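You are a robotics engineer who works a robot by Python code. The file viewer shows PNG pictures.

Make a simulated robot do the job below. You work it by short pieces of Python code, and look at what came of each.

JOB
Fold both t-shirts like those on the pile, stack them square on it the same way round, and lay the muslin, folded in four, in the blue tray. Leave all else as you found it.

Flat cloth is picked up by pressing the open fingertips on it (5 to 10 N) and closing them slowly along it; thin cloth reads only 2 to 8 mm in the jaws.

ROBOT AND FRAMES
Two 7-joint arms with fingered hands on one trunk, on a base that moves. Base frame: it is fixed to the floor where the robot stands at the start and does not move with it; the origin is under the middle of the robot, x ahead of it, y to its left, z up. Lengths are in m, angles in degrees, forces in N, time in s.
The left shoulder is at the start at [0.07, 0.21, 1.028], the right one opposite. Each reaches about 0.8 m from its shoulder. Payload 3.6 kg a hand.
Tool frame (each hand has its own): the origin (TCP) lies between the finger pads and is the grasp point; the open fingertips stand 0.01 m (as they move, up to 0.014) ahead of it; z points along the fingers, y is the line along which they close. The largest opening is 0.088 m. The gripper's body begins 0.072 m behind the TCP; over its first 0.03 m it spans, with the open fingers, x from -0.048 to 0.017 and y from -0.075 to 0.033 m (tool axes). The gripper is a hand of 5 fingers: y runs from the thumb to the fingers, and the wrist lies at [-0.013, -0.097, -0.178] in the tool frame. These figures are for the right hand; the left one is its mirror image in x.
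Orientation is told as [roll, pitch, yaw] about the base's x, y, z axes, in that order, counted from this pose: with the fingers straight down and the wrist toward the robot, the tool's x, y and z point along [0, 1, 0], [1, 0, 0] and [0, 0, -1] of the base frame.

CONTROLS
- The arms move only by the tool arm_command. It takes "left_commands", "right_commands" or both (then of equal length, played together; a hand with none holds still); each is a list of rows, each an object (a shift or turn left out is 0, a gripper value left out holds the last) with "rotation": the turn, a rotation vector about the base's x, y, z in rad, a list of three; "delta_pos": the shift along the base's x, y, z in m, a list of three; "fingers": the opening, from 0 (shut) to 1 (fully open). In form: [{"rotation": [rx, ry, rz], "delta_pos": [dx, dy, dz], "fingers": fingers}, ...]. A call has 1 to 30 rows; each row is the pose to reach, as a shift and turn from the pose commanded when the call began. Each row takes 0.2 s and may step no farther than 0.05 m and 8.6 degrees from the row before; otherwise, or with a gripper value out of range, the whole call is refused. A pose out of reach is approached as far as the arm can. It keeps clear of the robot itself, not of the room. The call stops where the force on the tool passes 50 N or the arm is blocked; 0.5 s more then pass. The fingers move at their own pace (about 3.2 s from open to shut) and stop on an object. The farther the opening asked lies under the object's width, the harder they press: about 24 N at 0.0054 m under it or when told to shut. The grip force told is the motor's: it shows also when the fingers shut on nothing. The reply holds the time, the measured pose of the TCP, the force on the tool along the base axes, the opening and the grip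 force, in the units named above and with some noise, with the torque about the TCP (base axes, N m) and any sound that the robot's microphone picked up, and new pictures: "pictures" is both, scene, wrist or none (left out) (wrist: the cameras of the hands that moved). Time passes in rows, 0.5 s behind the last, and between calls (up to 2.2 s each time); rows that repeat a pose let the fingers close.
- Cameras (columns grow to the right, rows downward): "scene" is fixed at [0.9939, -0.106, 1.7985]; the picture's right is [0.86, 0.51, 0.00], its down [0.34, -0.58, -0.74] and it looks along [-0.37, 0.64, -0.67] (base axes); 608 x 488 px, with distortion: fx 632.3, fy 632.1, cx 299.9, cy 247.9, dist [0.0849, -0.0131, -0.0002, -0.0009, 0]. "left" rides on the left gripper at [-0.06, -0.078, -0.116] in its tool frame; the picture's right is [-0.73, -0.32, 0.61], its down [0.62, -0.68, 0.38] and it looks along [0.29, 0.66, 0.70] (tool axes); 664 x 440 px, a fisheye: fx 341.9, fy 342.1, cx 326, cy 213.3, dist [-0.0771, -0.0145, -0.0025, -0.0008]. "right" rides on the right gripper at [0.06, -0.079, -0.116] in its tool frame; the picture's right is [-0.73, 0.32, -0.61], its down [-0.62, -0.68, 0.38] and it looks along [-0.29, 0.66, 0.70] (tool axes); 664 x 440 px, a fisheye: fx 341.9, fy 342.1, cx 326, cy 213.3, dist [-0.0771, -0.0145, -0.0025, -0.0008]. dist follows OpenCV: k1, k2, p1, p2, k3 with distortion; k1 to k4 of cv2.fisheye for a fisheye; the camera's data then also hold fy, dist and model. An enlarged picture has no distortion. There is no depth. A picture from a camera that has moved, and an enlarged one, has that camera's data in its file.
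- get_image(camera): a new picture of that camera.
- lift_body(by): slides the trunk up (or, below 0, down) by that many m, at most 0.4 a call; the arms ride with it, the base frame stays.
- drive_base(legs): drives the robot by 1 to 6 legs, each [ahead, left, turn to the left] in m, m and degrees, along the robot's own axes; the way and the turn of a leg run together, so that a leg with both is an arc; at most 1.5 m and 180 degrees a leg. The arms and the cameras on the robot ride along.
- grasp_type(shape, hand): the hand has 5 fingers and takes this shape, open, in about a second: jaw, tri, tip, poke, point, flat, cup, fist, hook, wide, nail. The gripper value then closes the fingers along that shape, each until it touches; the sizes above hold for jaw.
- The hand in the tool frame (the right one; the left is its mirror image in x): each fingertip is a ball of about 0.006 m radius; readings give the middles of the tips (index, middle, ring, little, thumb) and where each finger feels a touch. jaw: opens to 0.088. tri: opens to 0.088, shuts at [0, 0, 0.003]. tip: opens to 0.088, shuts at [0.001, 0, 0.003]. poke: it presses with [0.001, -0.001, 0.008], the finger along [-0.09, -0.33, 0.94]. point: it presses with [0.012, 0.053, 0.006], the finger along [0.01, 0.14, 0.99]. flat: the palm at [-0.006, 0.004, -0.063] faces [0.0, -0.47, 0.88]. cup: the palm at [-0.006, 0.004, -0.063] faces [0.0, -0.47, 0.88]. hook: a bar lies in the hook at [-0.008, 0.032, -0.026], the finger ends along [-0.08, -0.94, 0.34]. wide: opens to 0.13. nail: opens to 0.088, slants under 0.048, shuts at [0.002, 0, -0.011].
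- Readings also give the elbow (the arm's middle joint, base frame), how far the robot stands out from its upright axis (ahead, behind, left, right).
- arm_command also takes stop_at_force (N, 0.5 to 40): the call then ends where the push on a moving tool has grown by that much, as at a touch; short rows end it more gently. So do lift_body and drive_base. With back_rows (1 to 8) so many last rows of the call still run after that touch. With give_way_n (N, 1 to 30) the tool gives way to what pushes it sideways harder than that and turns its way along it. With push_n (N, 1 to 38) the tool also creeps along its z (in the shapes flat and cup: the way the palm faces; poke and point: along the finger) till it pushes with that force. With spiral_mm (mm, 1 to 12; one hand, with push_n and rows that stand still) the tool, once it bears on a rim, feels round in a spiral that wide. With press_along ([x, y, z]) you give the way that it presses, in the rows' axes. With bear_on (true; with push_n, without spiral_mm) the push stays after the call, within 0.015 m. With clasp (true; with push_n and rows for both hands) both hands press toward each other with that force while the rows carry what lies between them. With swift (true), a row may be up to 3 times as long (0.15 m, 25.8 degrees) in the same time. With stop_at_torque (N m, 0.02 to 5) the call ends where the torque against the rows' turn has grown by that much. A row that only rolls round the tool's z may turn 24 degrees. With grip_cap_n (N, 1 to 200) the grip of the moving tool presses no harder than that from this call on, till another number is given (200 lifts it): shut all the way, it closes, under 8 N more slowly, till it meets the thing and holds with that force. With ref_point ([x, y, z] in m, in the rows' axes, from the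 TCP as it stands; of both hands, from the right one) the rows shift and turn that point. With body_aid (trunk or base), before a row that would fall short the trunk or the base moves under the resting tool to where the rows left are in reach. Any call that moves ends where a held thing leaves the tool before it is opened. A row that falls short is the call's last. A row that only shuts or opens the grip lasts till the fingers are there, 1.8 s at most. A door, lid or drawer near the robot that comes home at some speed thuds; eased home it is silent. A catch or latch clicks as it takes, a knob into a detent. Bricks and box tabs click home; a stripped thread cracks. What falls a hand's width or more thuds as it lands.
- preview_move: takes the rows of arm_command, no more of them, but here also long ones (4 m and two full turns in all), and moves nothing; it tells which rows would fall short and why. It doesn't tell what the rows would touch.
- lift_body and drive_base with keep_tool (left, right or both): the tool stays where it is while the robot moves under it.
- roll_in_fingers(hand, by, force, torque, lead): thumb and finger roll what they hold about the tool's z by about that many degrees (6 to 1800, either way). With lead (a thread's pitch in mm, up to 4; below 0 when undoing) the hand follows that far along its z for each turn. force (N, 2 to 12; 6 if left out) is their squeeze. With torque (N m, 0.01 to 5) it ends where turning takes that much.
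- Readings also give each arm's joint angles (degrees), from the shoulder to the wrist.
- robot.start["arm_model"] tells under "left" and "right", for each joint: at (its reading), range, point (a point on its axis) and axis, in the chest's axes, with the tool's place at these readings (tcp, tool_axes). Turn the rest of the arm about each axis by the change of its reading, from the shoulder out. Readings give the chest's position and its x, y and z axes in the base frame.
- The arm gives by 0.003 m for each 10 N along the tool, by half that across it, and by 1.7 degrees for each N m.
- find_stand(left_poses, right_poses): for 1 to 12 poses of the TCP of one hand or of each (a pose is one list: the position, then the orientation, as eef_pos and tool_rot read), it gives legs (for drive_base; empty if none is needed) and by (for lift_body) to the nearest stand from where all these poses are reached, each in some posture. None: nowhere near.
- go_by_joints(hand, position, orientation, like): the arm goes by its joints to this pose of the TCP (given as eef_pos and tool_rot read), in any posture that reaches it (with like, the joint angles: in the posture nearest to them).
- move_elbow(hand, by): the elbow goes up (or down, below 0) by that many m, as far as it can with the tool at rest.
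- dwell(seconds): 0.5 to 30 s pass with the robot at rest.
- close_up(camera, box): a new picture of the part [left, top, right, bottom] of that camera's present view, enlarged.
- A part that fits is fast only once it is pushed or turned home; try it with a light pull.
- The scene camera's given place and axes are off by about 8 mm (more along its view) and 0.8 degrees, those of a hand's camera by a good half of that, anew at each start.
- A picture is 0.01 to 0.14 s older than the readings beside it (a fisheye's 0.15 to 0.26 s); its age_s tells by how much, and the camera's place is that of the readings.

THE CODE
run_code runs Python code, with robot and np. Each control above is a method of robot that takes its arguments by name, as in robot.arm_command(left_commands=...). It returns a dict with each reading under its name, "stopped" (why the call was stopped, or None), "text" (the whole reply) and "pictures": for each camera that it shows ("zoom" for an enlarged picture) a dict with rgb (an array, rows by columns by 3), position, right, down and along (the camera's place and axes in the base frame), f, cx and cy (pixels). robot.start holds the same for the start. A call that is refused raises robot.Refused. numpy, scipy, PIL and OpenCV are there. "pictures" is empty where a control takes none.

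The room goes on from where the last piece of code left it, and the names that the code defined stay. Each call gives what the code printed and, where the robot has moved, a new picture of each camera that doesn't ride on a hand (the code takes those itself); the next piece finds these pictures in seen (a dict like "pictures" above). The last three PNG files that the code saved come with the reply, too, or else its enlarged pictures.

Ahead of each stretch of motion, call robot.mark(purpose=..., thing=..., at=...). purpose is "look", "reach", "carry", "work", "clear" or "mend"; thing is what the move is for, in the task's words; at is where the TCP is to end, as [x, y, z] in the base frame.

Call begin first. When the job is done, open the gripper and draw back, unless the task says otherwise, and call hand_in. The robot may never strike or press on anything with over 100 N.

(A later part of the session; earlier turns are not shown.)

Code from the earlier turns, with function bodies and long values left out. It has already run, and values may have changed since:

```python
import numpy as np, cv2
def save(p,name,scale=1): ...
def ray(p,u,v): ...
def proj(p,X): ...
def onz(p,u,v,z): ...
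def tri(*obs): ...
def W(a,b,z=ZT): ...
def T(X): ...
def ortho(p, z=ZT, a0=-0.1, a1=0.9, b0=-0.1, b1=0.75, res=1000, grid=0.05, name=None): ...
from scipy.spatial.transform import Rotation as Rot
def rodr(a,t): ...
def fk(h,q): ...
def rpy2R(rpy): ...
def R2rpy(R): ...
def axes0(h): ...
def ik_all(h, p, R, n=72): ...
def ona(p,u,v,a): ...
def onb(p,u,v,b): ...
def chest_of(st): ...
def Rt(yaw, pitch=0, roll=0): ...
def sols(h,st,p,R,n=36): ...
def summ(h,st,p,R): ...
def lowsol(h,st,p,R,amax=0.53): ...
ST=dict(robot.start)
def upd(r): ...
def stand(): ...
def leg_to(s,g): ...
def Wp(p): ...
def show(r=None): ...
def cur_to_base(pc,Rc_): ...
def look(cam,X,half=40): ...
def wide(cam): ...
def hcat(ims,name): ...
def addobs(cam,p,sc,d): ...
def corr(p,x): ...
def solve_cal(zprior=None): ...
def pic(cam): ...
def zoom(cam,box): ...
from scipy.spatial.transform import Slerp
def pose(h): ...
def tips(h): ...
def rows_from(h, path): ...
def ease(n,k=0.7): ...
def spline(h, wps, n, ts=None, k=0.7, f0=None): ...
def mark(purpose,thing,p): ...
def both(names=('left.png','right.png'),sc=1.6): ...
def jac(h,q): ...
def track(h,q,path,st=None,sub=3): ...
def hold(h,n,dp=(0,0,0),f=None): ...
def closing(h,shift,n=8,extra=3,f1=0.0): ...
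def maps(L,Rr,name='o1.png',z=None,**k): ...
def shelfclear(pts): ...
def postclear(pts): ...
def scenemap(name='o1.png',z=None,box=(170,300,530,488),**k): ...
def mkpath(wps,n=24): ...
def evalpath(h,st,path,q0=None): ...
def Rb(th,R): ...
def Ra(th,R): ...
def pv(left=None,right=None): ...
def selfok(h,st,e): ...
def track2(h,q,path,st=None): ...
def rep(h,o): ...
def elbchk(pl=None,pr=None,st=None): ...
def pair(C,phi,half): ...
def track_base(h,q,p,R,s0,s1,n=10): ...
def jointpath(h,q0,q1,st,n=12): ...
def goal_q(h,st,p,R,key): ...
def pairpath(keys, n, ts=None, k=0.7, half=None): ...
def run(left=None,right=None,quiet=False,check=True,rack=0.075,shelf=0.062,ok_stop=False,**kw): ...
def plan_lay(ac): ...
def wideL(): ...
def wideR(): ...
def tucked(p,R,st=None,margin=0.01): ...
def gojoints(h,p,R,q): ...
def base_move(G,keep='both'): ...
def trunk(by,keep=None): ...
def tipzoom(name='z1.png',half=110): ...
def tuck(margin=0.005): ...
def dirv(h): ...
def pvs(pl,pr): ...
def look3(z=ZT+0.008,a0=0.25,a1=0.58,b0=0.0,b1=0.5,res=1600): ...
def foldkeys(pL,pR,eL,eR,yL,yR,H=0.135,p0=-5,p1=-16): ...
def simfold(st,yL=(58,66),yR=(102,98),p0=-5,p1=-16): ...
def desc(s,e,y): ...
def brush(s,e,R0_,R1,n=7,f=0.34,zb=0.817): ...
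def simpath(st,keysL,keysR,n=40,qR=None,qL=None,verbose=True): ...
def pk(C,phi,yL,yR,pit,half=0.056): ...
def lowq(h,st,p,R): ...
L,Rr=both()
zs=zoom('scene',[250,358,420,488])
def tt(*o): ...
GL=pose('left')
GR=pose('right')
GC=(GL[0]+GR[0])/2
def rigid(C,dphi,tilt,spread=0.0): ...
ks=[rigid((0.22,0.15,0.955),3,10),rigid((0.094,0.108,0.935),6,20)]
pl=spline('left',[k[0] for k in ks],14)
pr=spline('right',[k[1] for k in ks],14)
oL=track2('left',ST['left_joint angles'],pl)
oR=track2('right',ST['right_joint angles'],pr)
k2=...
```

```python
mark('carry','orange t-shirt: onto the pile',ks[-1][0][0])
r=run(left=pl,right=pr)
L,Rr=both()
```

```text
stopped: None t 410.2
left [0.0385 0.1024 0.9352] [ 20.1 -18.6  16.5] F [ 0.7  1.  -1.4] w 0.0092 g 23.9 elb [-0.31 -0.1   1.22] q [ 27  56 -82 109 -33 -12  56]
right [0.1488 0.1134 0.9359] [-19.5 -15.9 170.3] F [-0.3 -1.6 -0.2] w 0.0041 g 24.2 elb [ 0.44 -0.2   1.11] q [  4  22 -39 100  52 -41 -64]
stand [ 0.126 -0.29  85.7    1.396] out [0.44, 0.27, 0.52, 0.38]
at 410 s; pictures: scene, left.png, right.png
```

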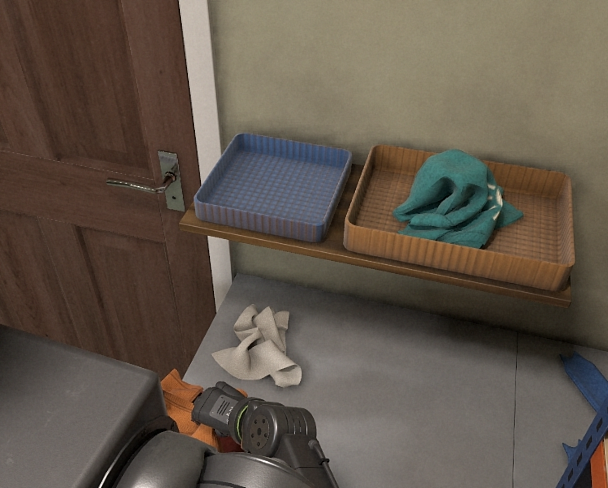

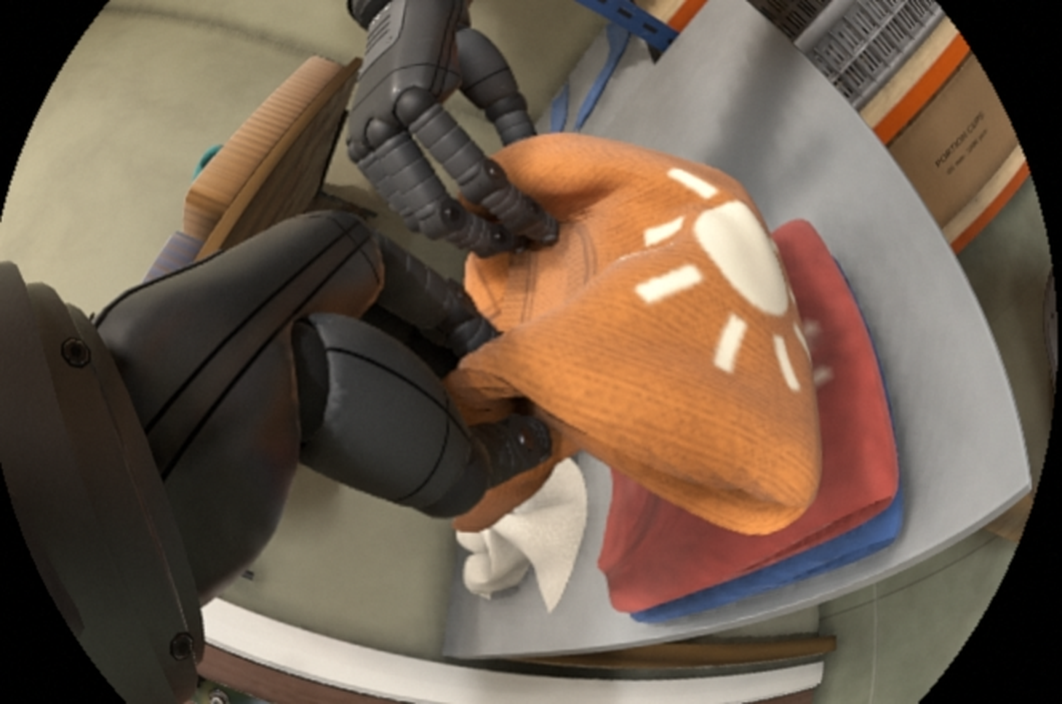

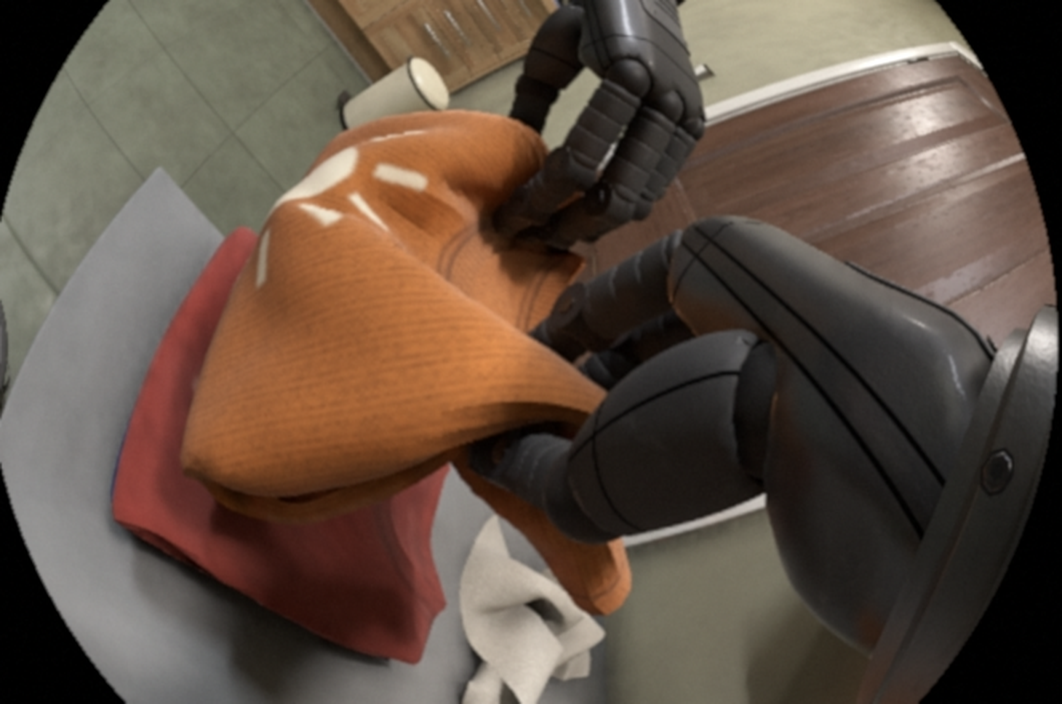

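```python
print('pile near-left',tt((L,896/1.6,492/1.6),(Rr,245/1.6,227/1.6)))
print('pile near-right',tt((L,808/1.6,221/1.6),(Rr,113/1.6,517/1.6)))
print('pile far-left',[np.round(T(onz(L,615/1.6,607/1.6,z)),3) for z in (0.81,0.82)],'far-right',[np.round(T(onz(Rr,415/1.6,662/1.6,z)),3) for z in (0.81,0.82)])
for nm,p,u,v,zz in (('foldL',L,812,497,(0.865,0.875,0.885)),('foldR',Rr,185,466,(0.85,0.86,0.87)),('botL',L,760,535,(0.855,0.865,0.875)),('hemL',L,460,528,(0.91,0.92,0.93)),('hemR',Rr,605,612,(0.92,0.93,0.94))):
    print(nm,[np.round(T(onz(p,u/1.6,v/1.6,z)),3) for z in zz])
M=Rot.from_euler('z',6,degrees=True).as_matrix()@Rot.from_euler('x',20,degrees=True).as_matrix()
for P in ([0.242,0.138,0.912],[0.398,0.128,0.897],[0.285,0.292,0.914],[0.421,0.262,0.93]): print(np.round(np.array((0.094,0.108,0.935))+M@(np.array(P)-np.array([0.329,0.1975,0.955])),3))
```

```text
pile near-left (array([0.024, 0.053, 0.812]), [0.0013, 0.0013])
pile near-right (array([0.181, 0.056, 0.805]), [0.0007, 0.0007])
pile far-left [array([0.02 , 0.229, 0.81 ]), array([0.016, 0.215, 0.82 ])] far-right [array([0.185, 0.228, 0.81 ]), array([0.187, 0.216, 0.82 ])]
foldL [array([0.017, 0.059, 0.865]), array([0.013, 0.053, 0.875]), array([0.008, 0.047, 0.885])]
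foldR [array([0.162, 0.062, 0.85 ]), array([0.167, 0.058, 0.86 ]), array([0.171, 0.055, 0.87 ])]
botL [array([0.016, 0.088, 0.855]), array([0.012, 0.08 , 0.865]), array([0.008, 0.073, 0.875])]
hemL [array([0.044, 0.221, 0.91 ]), array([0.034, 0.192, 0.92 ]), array([0.025, 0.164, 0.93 ])]
hemR [array([0.17 , 0.214, 0.92 ]), array([0.177, 0.187, 0.93 ]), array([0.184, 0.16 , 0.94 ])]
[0.012 0.058 0.874]
[0.167 0.07  0.857]
[0.039 0.206 0.929]
[0.178 0.186 0.934]
at 410 s; pictures: none, as the robot has not moved
```

```python
ks=[rigid((0.102,0.108,0.895),6,20),rigid((0.102,0.138,0.872),7,19),rigid((0.102,0.160,0.852),8,14)]
pl=spline('left',[k[0] for k in ks],12); pr=spline('right',[k[1] for k in ks],12)
mark('carry','orange t-shirt: lay it on the pile',ks[-1][0][0])
r=run(left=pl,right=pr)
L,Rr=both()
kk=dict(z=0.828,a0=-0.04,a1=0.24,b0=0.0,b1=0.3,res=2400); hcat([ortho(L,**kk),ortho(Rr,**kk)],'o1.png')
```

```text
stopped: None t 413.2
left [0.0479 0.1524 0.8517] [ 13.9 -17.5  20.2] F [ 0.9  1.  -1.3] w 0.0092 g 23.7 elb [-0.25 -0.08  1.17] q [ 25  41 -75  82 -36   2  60]
right [0.1577 0.1676 0.8514] [-13.7 -14.4 170.8] F [ 0.2 -2.2 -0.1] w 0.0039 g 24.0 elb [ 0.41 -0.13  1.12] q [ 18  15 -44  67  77 -38 -88]
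stand [ 0.126 -0.291 85.7    1.396] out [0.5, 0.27, 0.46, 0.34]
at 413 s; pictures: scene, left.png, right.png, o1.png
```

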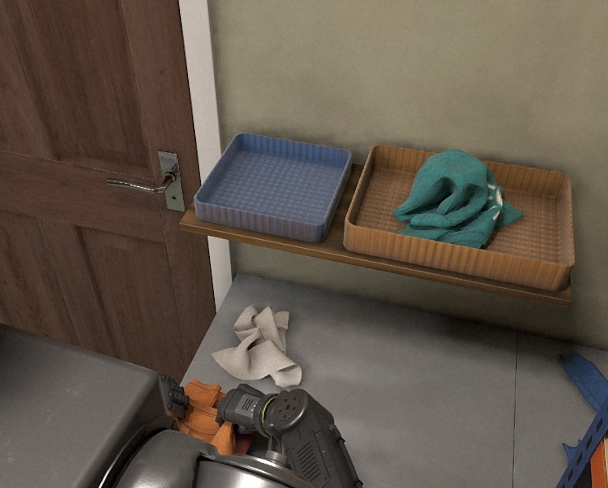

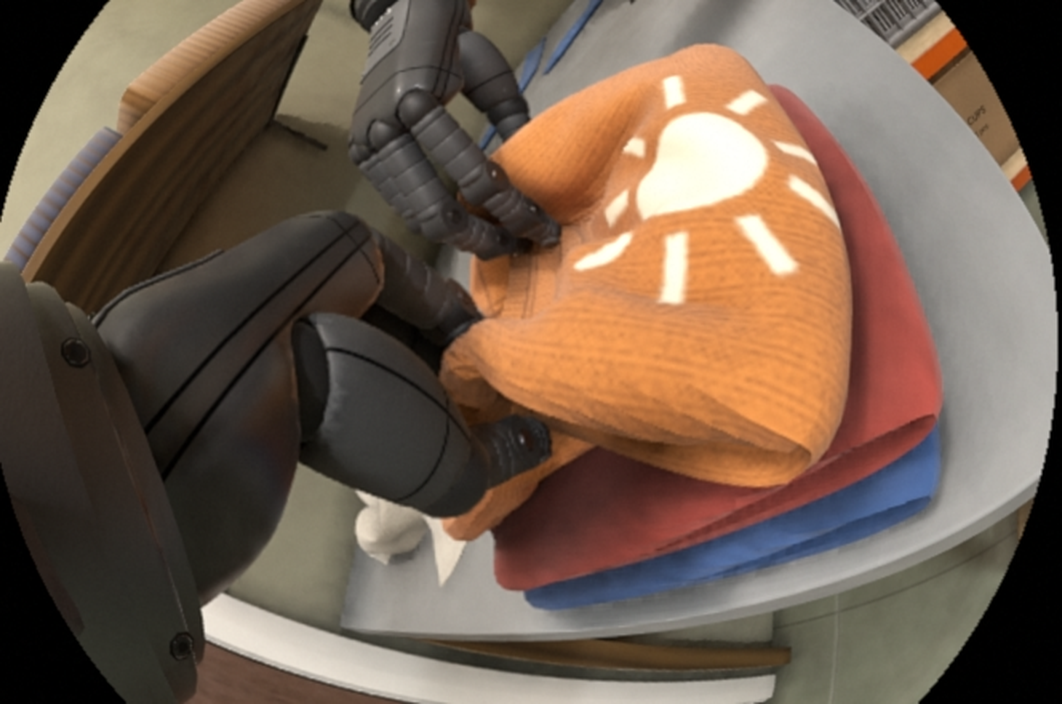

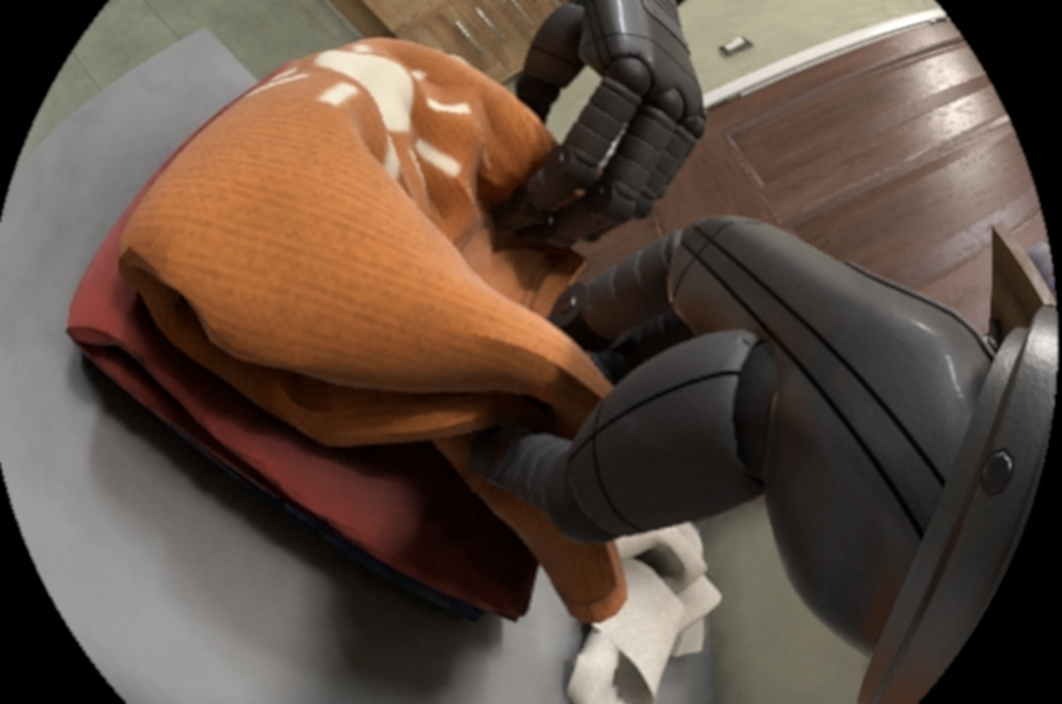

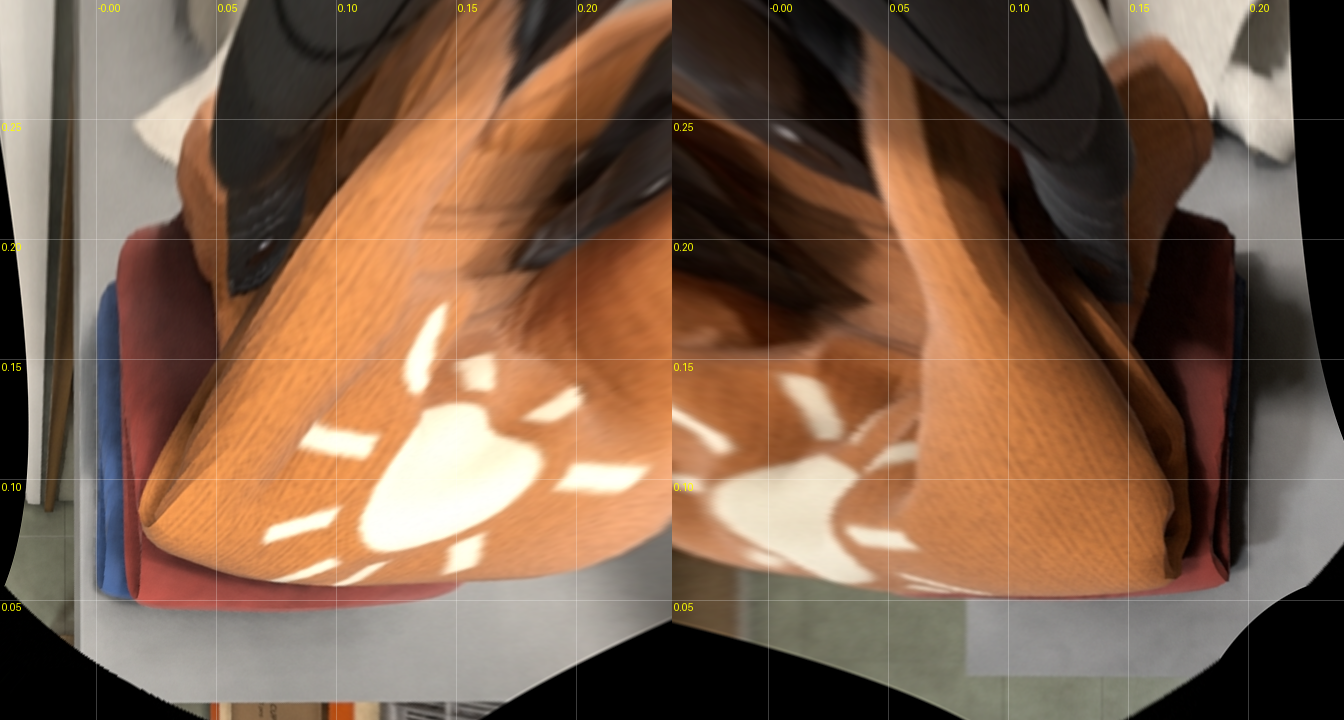

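```python
ks=[rigid((0.102,0.138,0.888),11,17),rigid((0.101,0.108,0.897),15,18),rigid((0.101,0.112,0.876),15,18),rigid((0.101,0.146,0.848),15,12),rigid((0.101,0.148,0.836),15,3)]
pl=spline('left',[k[0] for k in ks],17); pr=spline('right',[k[1] for k in ks],17)
oL=track2('left',ST['left_joint angles'],pl); oR=track2('right',ST['right_joint angles'],pr); rep('left',oL); rep('right',oR); print(pvs(pl,pr))
mark('carry','orange t-shirt: square it on the pile',ks[-1][0][0])
r=run(left=pl,right=pr)
L,Rr=both()
kk=dict(z=0.825,a0=-0.04,a1=0.24,b0=0.0,b1=0.3,res=2400); hcat([ortho(L,**kk),ortho(Rr,**kk)],'o1.png')
```

```text
left shelf 0.277 rack 0.652 q6 -18 q4 80..103 flags [] end [ 29  41 -83  80 -30   0  71] [-0.25 -0.07  1.18]
  right shelf 0.206 rack 0.174 q6 -51 q4 50..85 flags [] end [ 27   9 -47  50  82 -51 -92] [ 0.38 -0.08  1.13]
every row is in reach
stopped: None t 417.1
left [0.0475 0.1336 0.8365] [  2.9 -15.5  30.4] F [0.9 0.8 1.1] w 0.0088 g 23.3 elb [-0.25 -0.07  1.18] q [ 28  41 -82  81 -34   0  74]
right [0.1542 0.1622 0.8376] [ -2.9 -11.3 175.5] F [-0.6 -0.8  3. ] w 0.0041 g 24.1 elb [ 0.38 -0.09  1.13] q [ 26  10 -46  53  81 -50 -90]
stand [ 0.126 -0.29  85.7    1.397] out [0.5, 0.27, 0.46, 0.32]
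at 417 s; pictures: scene, left.png, right.png, o1.png
```

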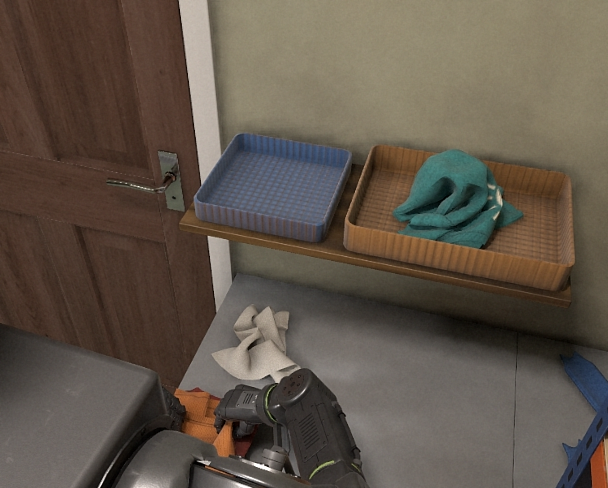

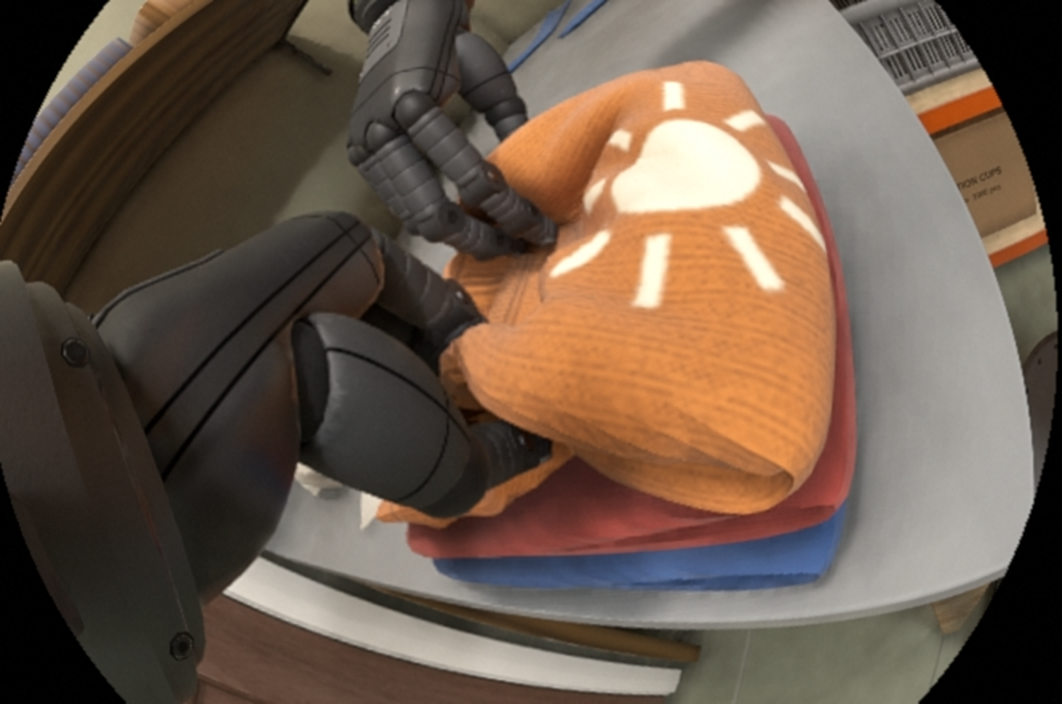

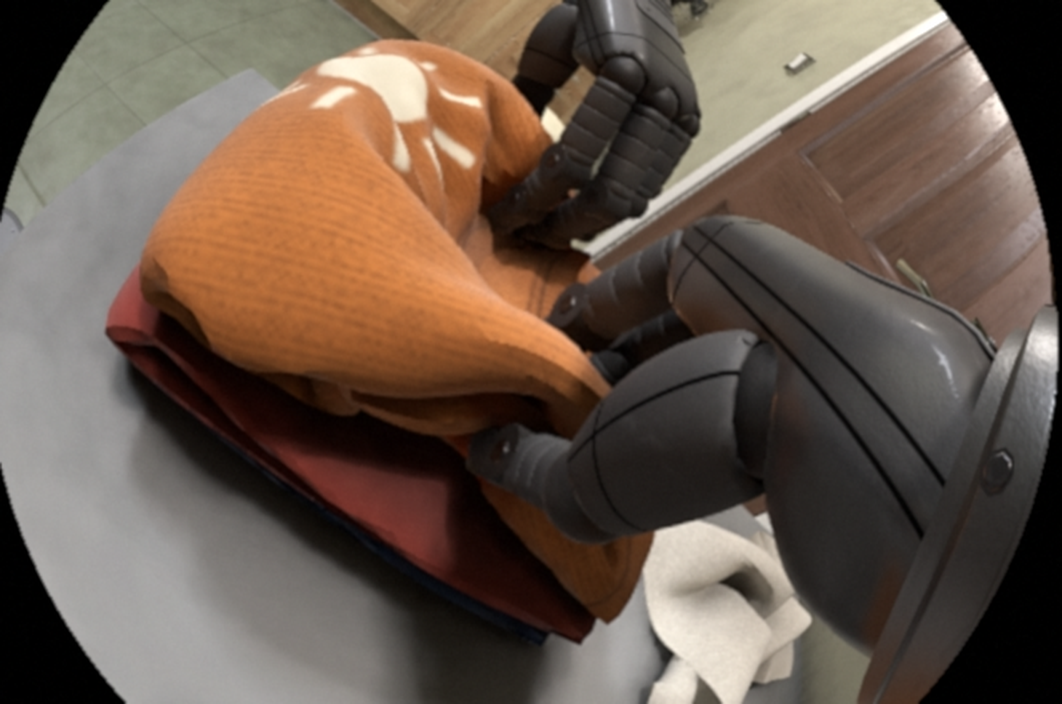

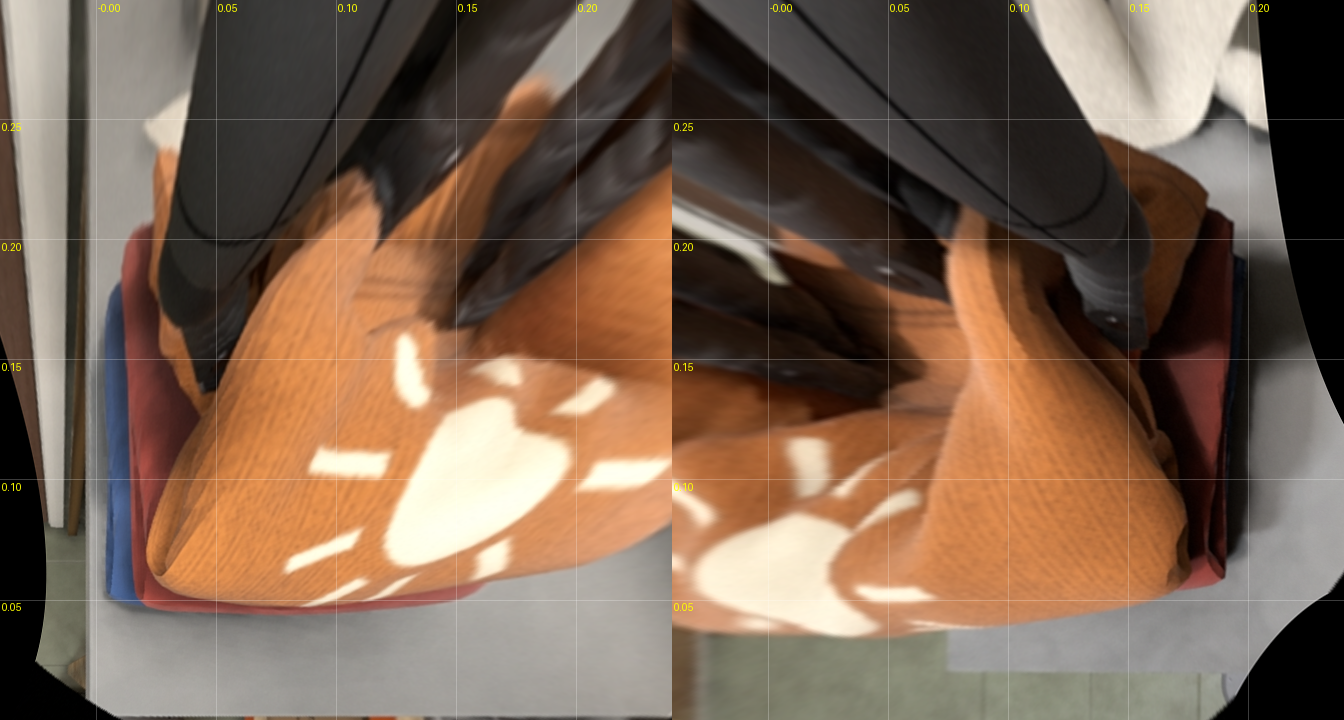

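```python
sL=pose('left')[0]; sR=pose('right')[0]
def rel(s,sg,R0_,R1):
    out=[]; S=Slerp([0,1],Rot.from_matrix([R0_,R1]))
    seq=[(0.002,0.002,0.12,0.2),(0.006,0.004,0.22,0.45),(0.011,0.006,0.3,0.7),(0.017,0.007,0.34,0.9),(0.025,0.007,0.34,1),(0.034,0.006,0.34,1),(0.043,0.005,0.34,1),(0.051,0.005,0.34,1),(0.057,0.008,0.34,1),(0.061,0.018,0.34,1),(0.062,0.034,0.34,1),(0.061,0.052,0.34,1),(0.058,0.064,0.34,1),(0.056,0.068,0.34,1)]
    for d,dz,f,t in seq: out.append((s+np.array([sg*d,0.15*d,dz]),S(t).as_matrix(),f))
    return out
pl=rel(sL,-1,pose('left')[1],Rt(26,-3)); pr=rel(sR,1,pose('right')[1],Rt(168,-2))
oL=track2('left',ST['left_joint angles'],pl); oR=track2('right',ST['right_joint angles'],pr); rep('left',oL); rep('right',oR); print(pvs(pl,pr))
mark('clear','orange t-shirt: let go on the pile, smoothing the sides',pl[-1][0])
r=run(left=pl,right=pr)
L,Rr=both()
kk=dict(z=0.838,a0=-0.04,a1=0.24,b0=0.0,b1=0.3,res=2400); hcat([ortho(L,**kk),ortho(Rr,**kk)],'o1.png')
```

```text
left shelf 0.236 rack 0.656 q6 -4 q4 80..94 flags [] end [  71   46 -129   94  -17   -3   85] [-0.27  0.02  1.31]
  right shelf 0.171 rack 0.170 q6 -57 q4 52..75 flags [] end [ 29  22 -49  75  69 -57 -59] [ 0.45 -0.09  1.15]
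every row is in reach
stopped: None t 420.3
left [-0.0091  0.1417  0.9041] [ 0.3 -2.8 26.3] F [-0.1  0.5 -0.4] w 0.0286 g 0.0 elb [-0.27  0.02  1.31] q [  71   47 -130   96  -13   -5   81]
right [0.2104 0.171  0.905 ] [-1.000e-01 -1.900e+00  1.679e+02] F [ 0.2 -0.7  0.5] w 0.0292 g 0.1 elb [ 0.45 -0.09  1.15] q [ 27  23 -49  77  68 -57 -58]
stand [ 0.126 -0.29  85.7    1.397] out [0.52, 0.27, 0.5, 0.39]
at 420 s; pictures: scene, left.png, right.png, o1.png
```

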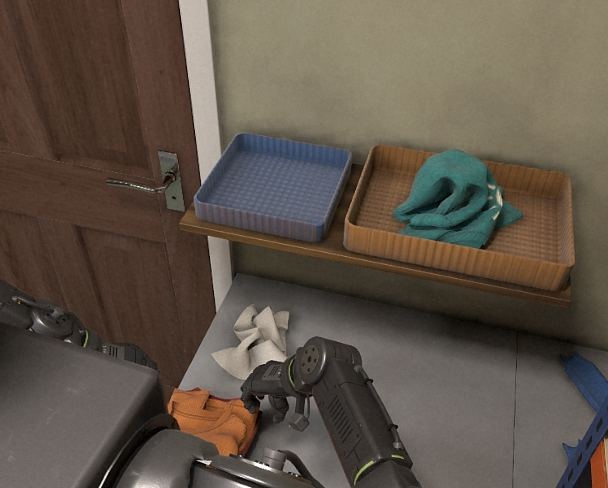

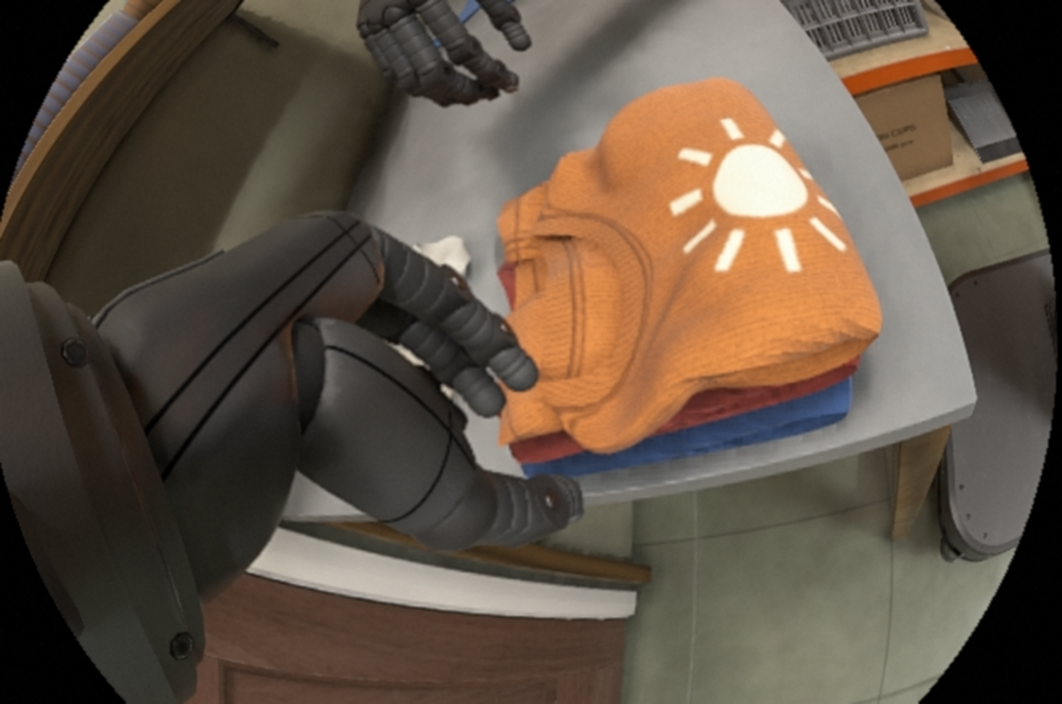

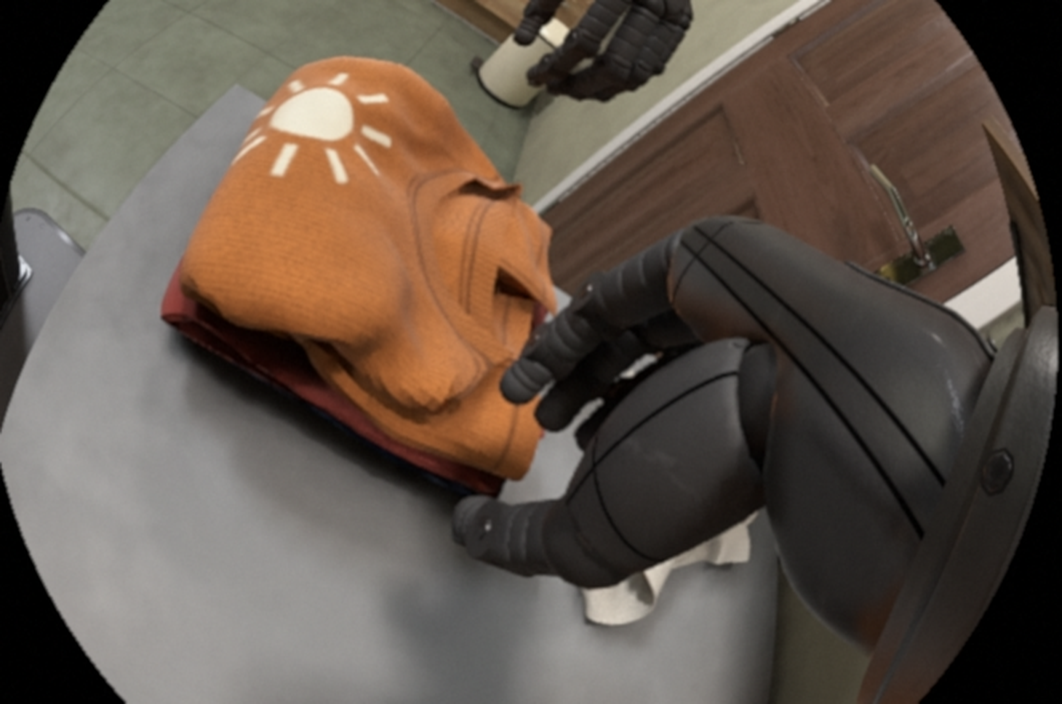

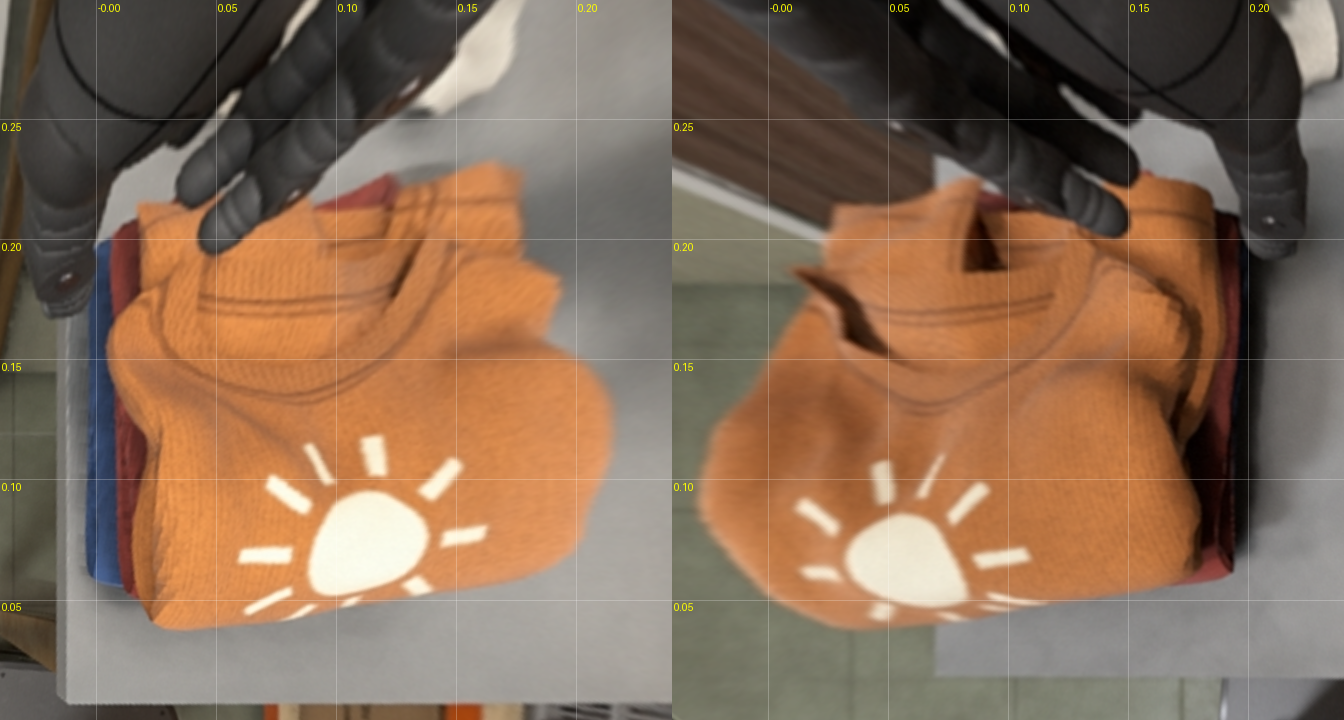

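```python
print('sun',tt((L,760/1.6,180/1.6),(Rr,312/1.6,115/1.6)))
print('ray far',tt((L,686/1.6,203/1.6),(Rr,376/1.6,136/1.6)))
print('ray right',tt((L,731/1.6,128/1.6),(Rr,285/1.6,160/1.6)))
print('ray farright',tt((L,695/1.6,156/1.6),(Rr,336/1.6,168/1.6)))
print('collar V',tt((L,648/1.6,285/1.6),(Rr,412/1.6,225/1.6)))
print('fold L',[np.round(T(onz(L,875/1.6,335/1.6,z)),3) for z in (0.825,0.835,0.845)])
for (u,v) in [(900,540),(945,550),(980,562),(938,500),(945,430)]: print('floor',[np.round(T(onz(L,u/1.6,v/1.6,z)),3) for z in (0.0,0.1,0.2,0.3)])
z1=zoom('left',[530,220,664,380]); save(z1,'z1.png',1.0)
```

```text
sun (array([0.089, 0.069, 0.861]), [0.0001, 0.0001])
ray far (array([0.086, 0.1  , 0.867]), [0.0007, 0.0007])
ray right (array([0.123, 0.073, 0.863]), [0.0003, 0.0003])
ray farright (array([0.113, 0.093, 0.864]), [0.0003, 0.0003])
collar V (array([0.082, 0.139, 0.83 ]), [0.0006, 0.0006])
fold L [array([0.029, 0.042, 0.825]), array([0.024, 0.043, 0.835]), array([0.02 , 0.043, 0.845])]
floor [array([0.006, 0.018, 0.   ]), array([-0.001,  0.021,  0.1  ]), array([-0.007,  0.024,  0.2  ]), array([-0.014,  0.027,  0.3  ])]
floor [array([-0.042, -0.083,  0.   ]), array([-0.044, -0.07 ,  0.1  ]), array([-0.046, -0.056,  0.2  ]), array([-0.048, -0.044,  0.3  ])]
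floor [array([-0.095, -0.171,  0.   ]), array([-0.092, -0.15 ,  0.1  ]), array([-0.089, -0.128,  0.2  ]), array([-0.085, -0.106,  0.3  ])]
floor [array([ 0.058, -0.07 ,  0.   ]), array([ 0.046, -0.059,  0.1  ]), array([ 0.035, -0.047,  0.2  ]), array([ 0.023, -0.035,  0.3  ])]
floor [array([ 0.185, -0.105,  0.   ]), array([ 0.16, -0.09,  0.1 ]), array([ 0.136, -0.075,  0.2  ]), array([ 0.112, -0.059,  0.3  ])]
at 420 s; pictures: z1.png
```

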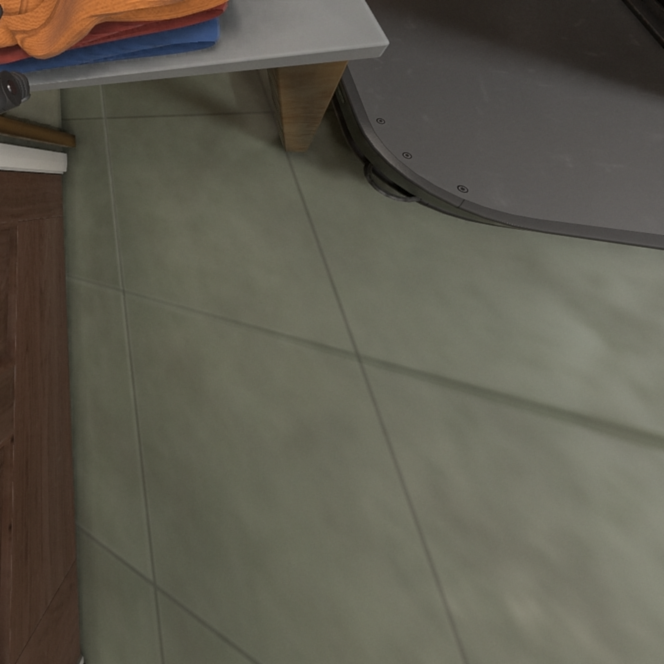

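```python
RL=Rt(70,-8); RR=Rt(110,-8)
pl=spline('left',[((0.035,0.105,0.91),Rt(58,-7),0.3),((0.052,0.092,0.878),RL,0.3)],10)
pr=spline('right',[((0.168,0.112,0.91),Rt(126,-7),0.3),((0.150,0.096,0.878),RR,0.3)],10)
for db,z in [(0.006,0.868),(0.013,0.860),(0.021,0.853),(0.029,0.848),(0.037,0.846),(0.046,0.8455),(0.056,0.8455),(0.066,0.846),(0.075,0.849),(0.08,0.858),(0.078,0.875),(0.07,0.895),(0.06,0.91),(0.055,0.915)]:
    pl.append((np.array([0.052,0.092+db,z]),RL,0.3)); pr.append((np.array([0.150,0.096+db,z]),RR,0.3))
oL=track2('left',ST['left_joint angles'],pl); oR=track2('right',ST['right_joint angles'],pr); rep('left',oL); rep('right',oR); print(pvs(pl,pr))
mark('work','orange t-shirt: smooth the top flat on the pile',(0.052,0.16,0.846))
r=run(left=pl[:15],right=pr[:15]); pl_rest,pr_rest=pl[15:],pr[15:]
L,Rr=both()
```

```text
left shelf 0.241 rack 0.606 q6 -57 q4 87..110 flags [] end [  54   40 -111  105   -8  -53   98] [-0.24  0.    1.24]
  right shelf 0.182 rack 0.162 q6 -55 q4 76..101 flags [] end [  5   9 -41  95  -6 -50  23] [ 0.38 -0.19  1.09]
every row is in reach
stopped: None t 423.7
left [0.0524 0.1282 0.8461] [-0.2 -8.  69.8] F [-0.2 -0.  -0.1] w 0.0253 g 0.1 elb [-0.22 -0.01  1.2 ] q [  46   35 -113   93  -18  -50  107]
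right [0.1499 0.1327 0.8468] [  0.   -7.8 110.1] F [ 0.3 -2.2  2.1] w 0.0277 g 0.2 elb [ 0.36 -0.21  1.09] q [  0   6 -39  84 -11 -37  23]
stand [ 0.126 -0.291 85.7    1.397] out [0.47, 0.27, 0.44, 0.3]
at 424 s; pictures: scene, left.png, right.png
```

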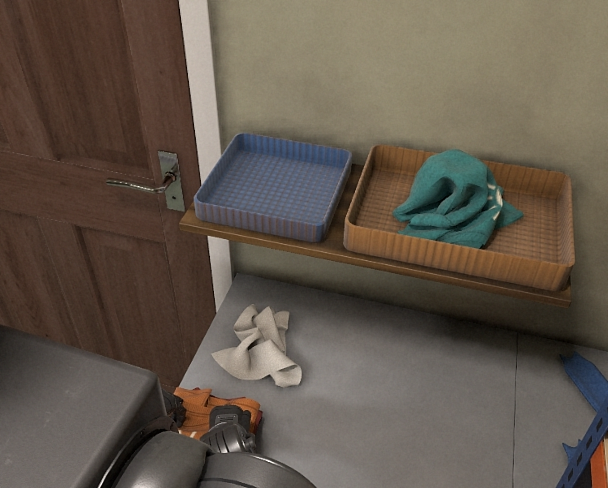

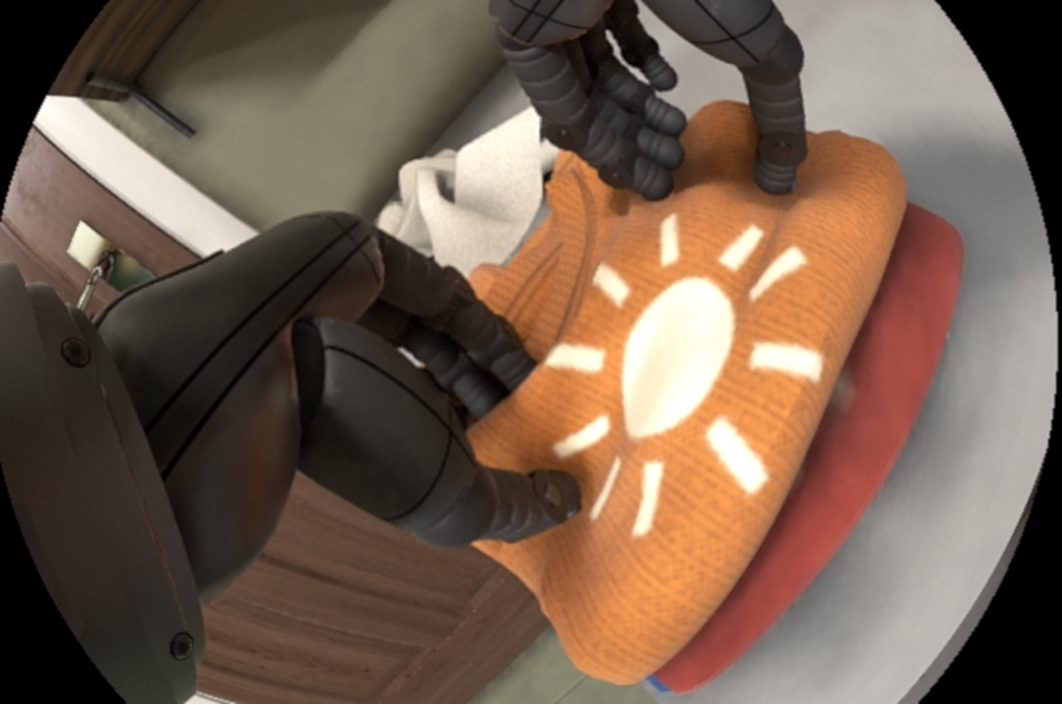

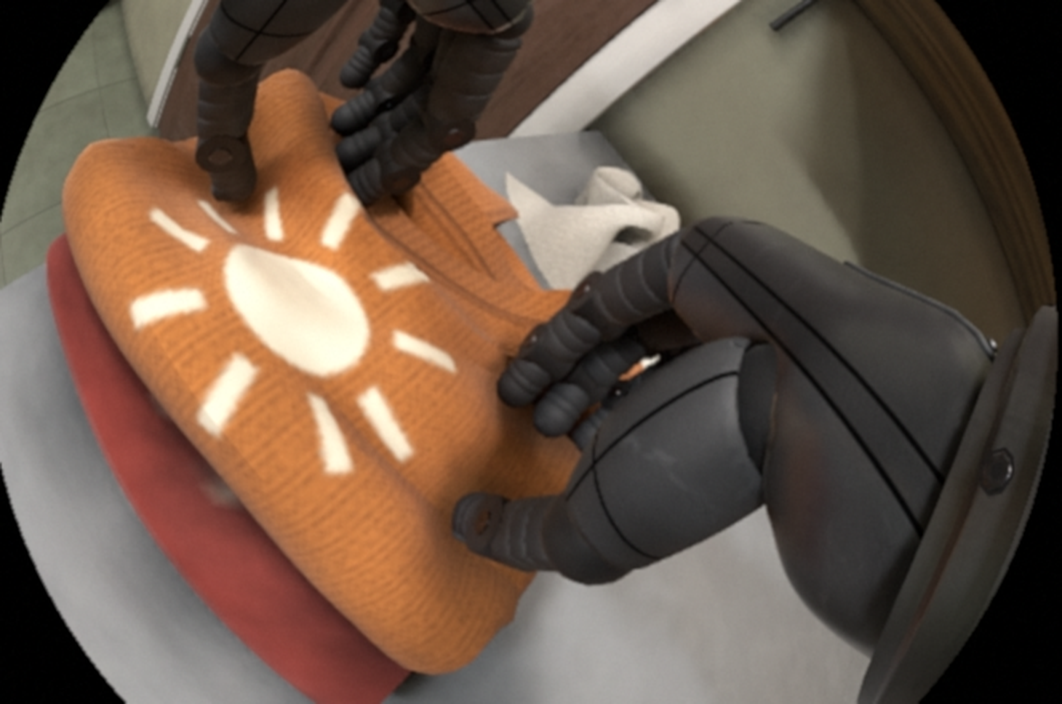

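```python
kk=dict(z=0.83,a0=-0.04,a1=0.24,b0=0.0,b1=0.3,res=2400); hcat([ortho(L,**kk),ortho(Rr,**kk)],'o1.png')
print('sun',tt((L,678/1.6,355/1.6),(Rr,297/1.6,308/1.6)))
print('fold L',tt((L,610/1.6,680/1.6),(Rr,75/1.6,160/1.6)))
print('fold R',tt((L,897/1.6,165/1.6),(Rr,435/1.6,672/1.6)))
zs=zoom('scene',[160,360,290,470]); save(zs,'z1.png',1.2)
```

```text
sun (array([0.091, 0.099, 0.851]), [0.0002, 0.0002])
fold L (array([0.025, 0.059, 0.847]), [0.0014, 0.0014])
fold R (array([0.173, 0.074, 0.842]), [0.0007, 0.0007])
at 427 s; pictures: o1.png, z1.png
```

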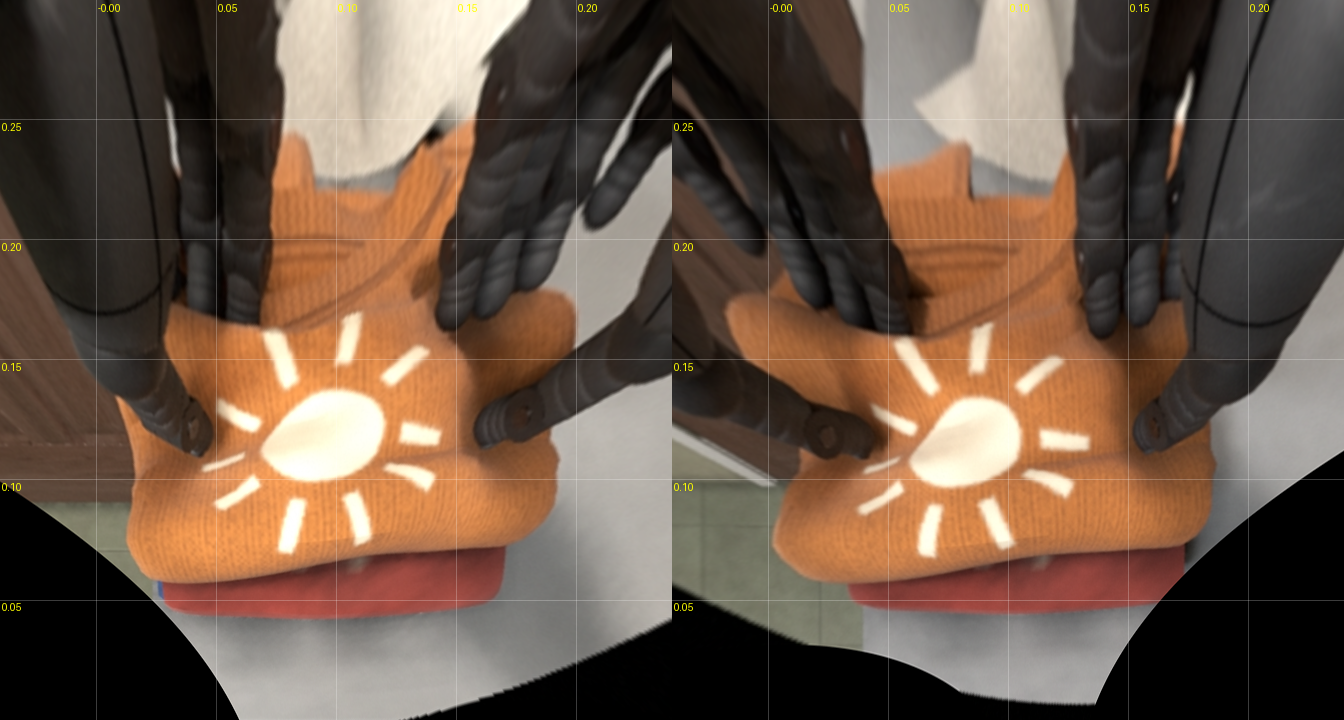

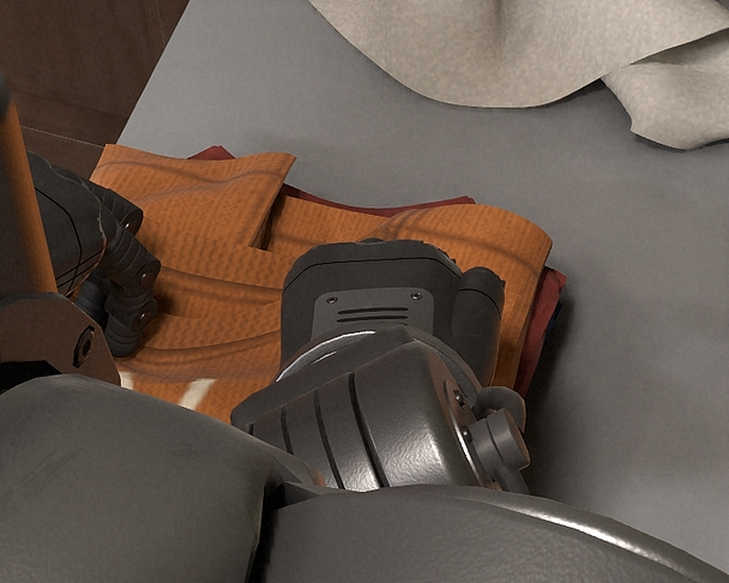

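```python
sL=pose('left')[0]; sR=pose('right')[0]
seq=[(-0.003,-0.004),(-0.007,-0.008),(-0.011,-0.012),(-0.014,-0.015),(-0.014,-0.015),(-0.014,-0.008),(-0.013,0.006),(-0.011,0.026),(-0.006,0.048),(0.0,0.066),(0.004,0.074)]
pl=[(sL+np.array([0,0.6*db,dz]),None,None) for db,dz in seq]; pr=[(sR+np.array([0,1.2*db,dz]),None,None) for db,dz in seq]
mark('work','orange t-shirt: pat it flat on the pile',pl[3][0])
r=run(left=pl,right=pr)
L,Rr=both()
kk=dict(z=0.835,a0=-0.04,a1=0.24,b0=0.0,b1=0.3,res=2400); hcat([ortho(L,**kk),ortho(Rr,**kk)],'o1.png')
```

```text
stopped: None t 429.9
left [0.0523 0.1312 0.9202] [-0.1 -8.  69.8] F [-0.1  0.2 -0.6] w 0.0269 g 0.1 elb [-0.24  0.01  1.25] q [  56   41 -114  110  -10  -57  101]
right [0.1497 0.1375 0.9199] [-1.000e-01 -7.800e+00  1.101e+02] F [ 0.7 -1.5  0.3] w 0.0253 g 0.2 elb [ 0.39 -0.2   1.1 ] q [  4  13 -45 100  -7 -52  28]
stand [ 0.126 -0.291 85.7    1.397] out [0.48, 0.27, 0.46, 0.33]
at 430 s; pictures: scene, left.png, right.png, o1.png
```

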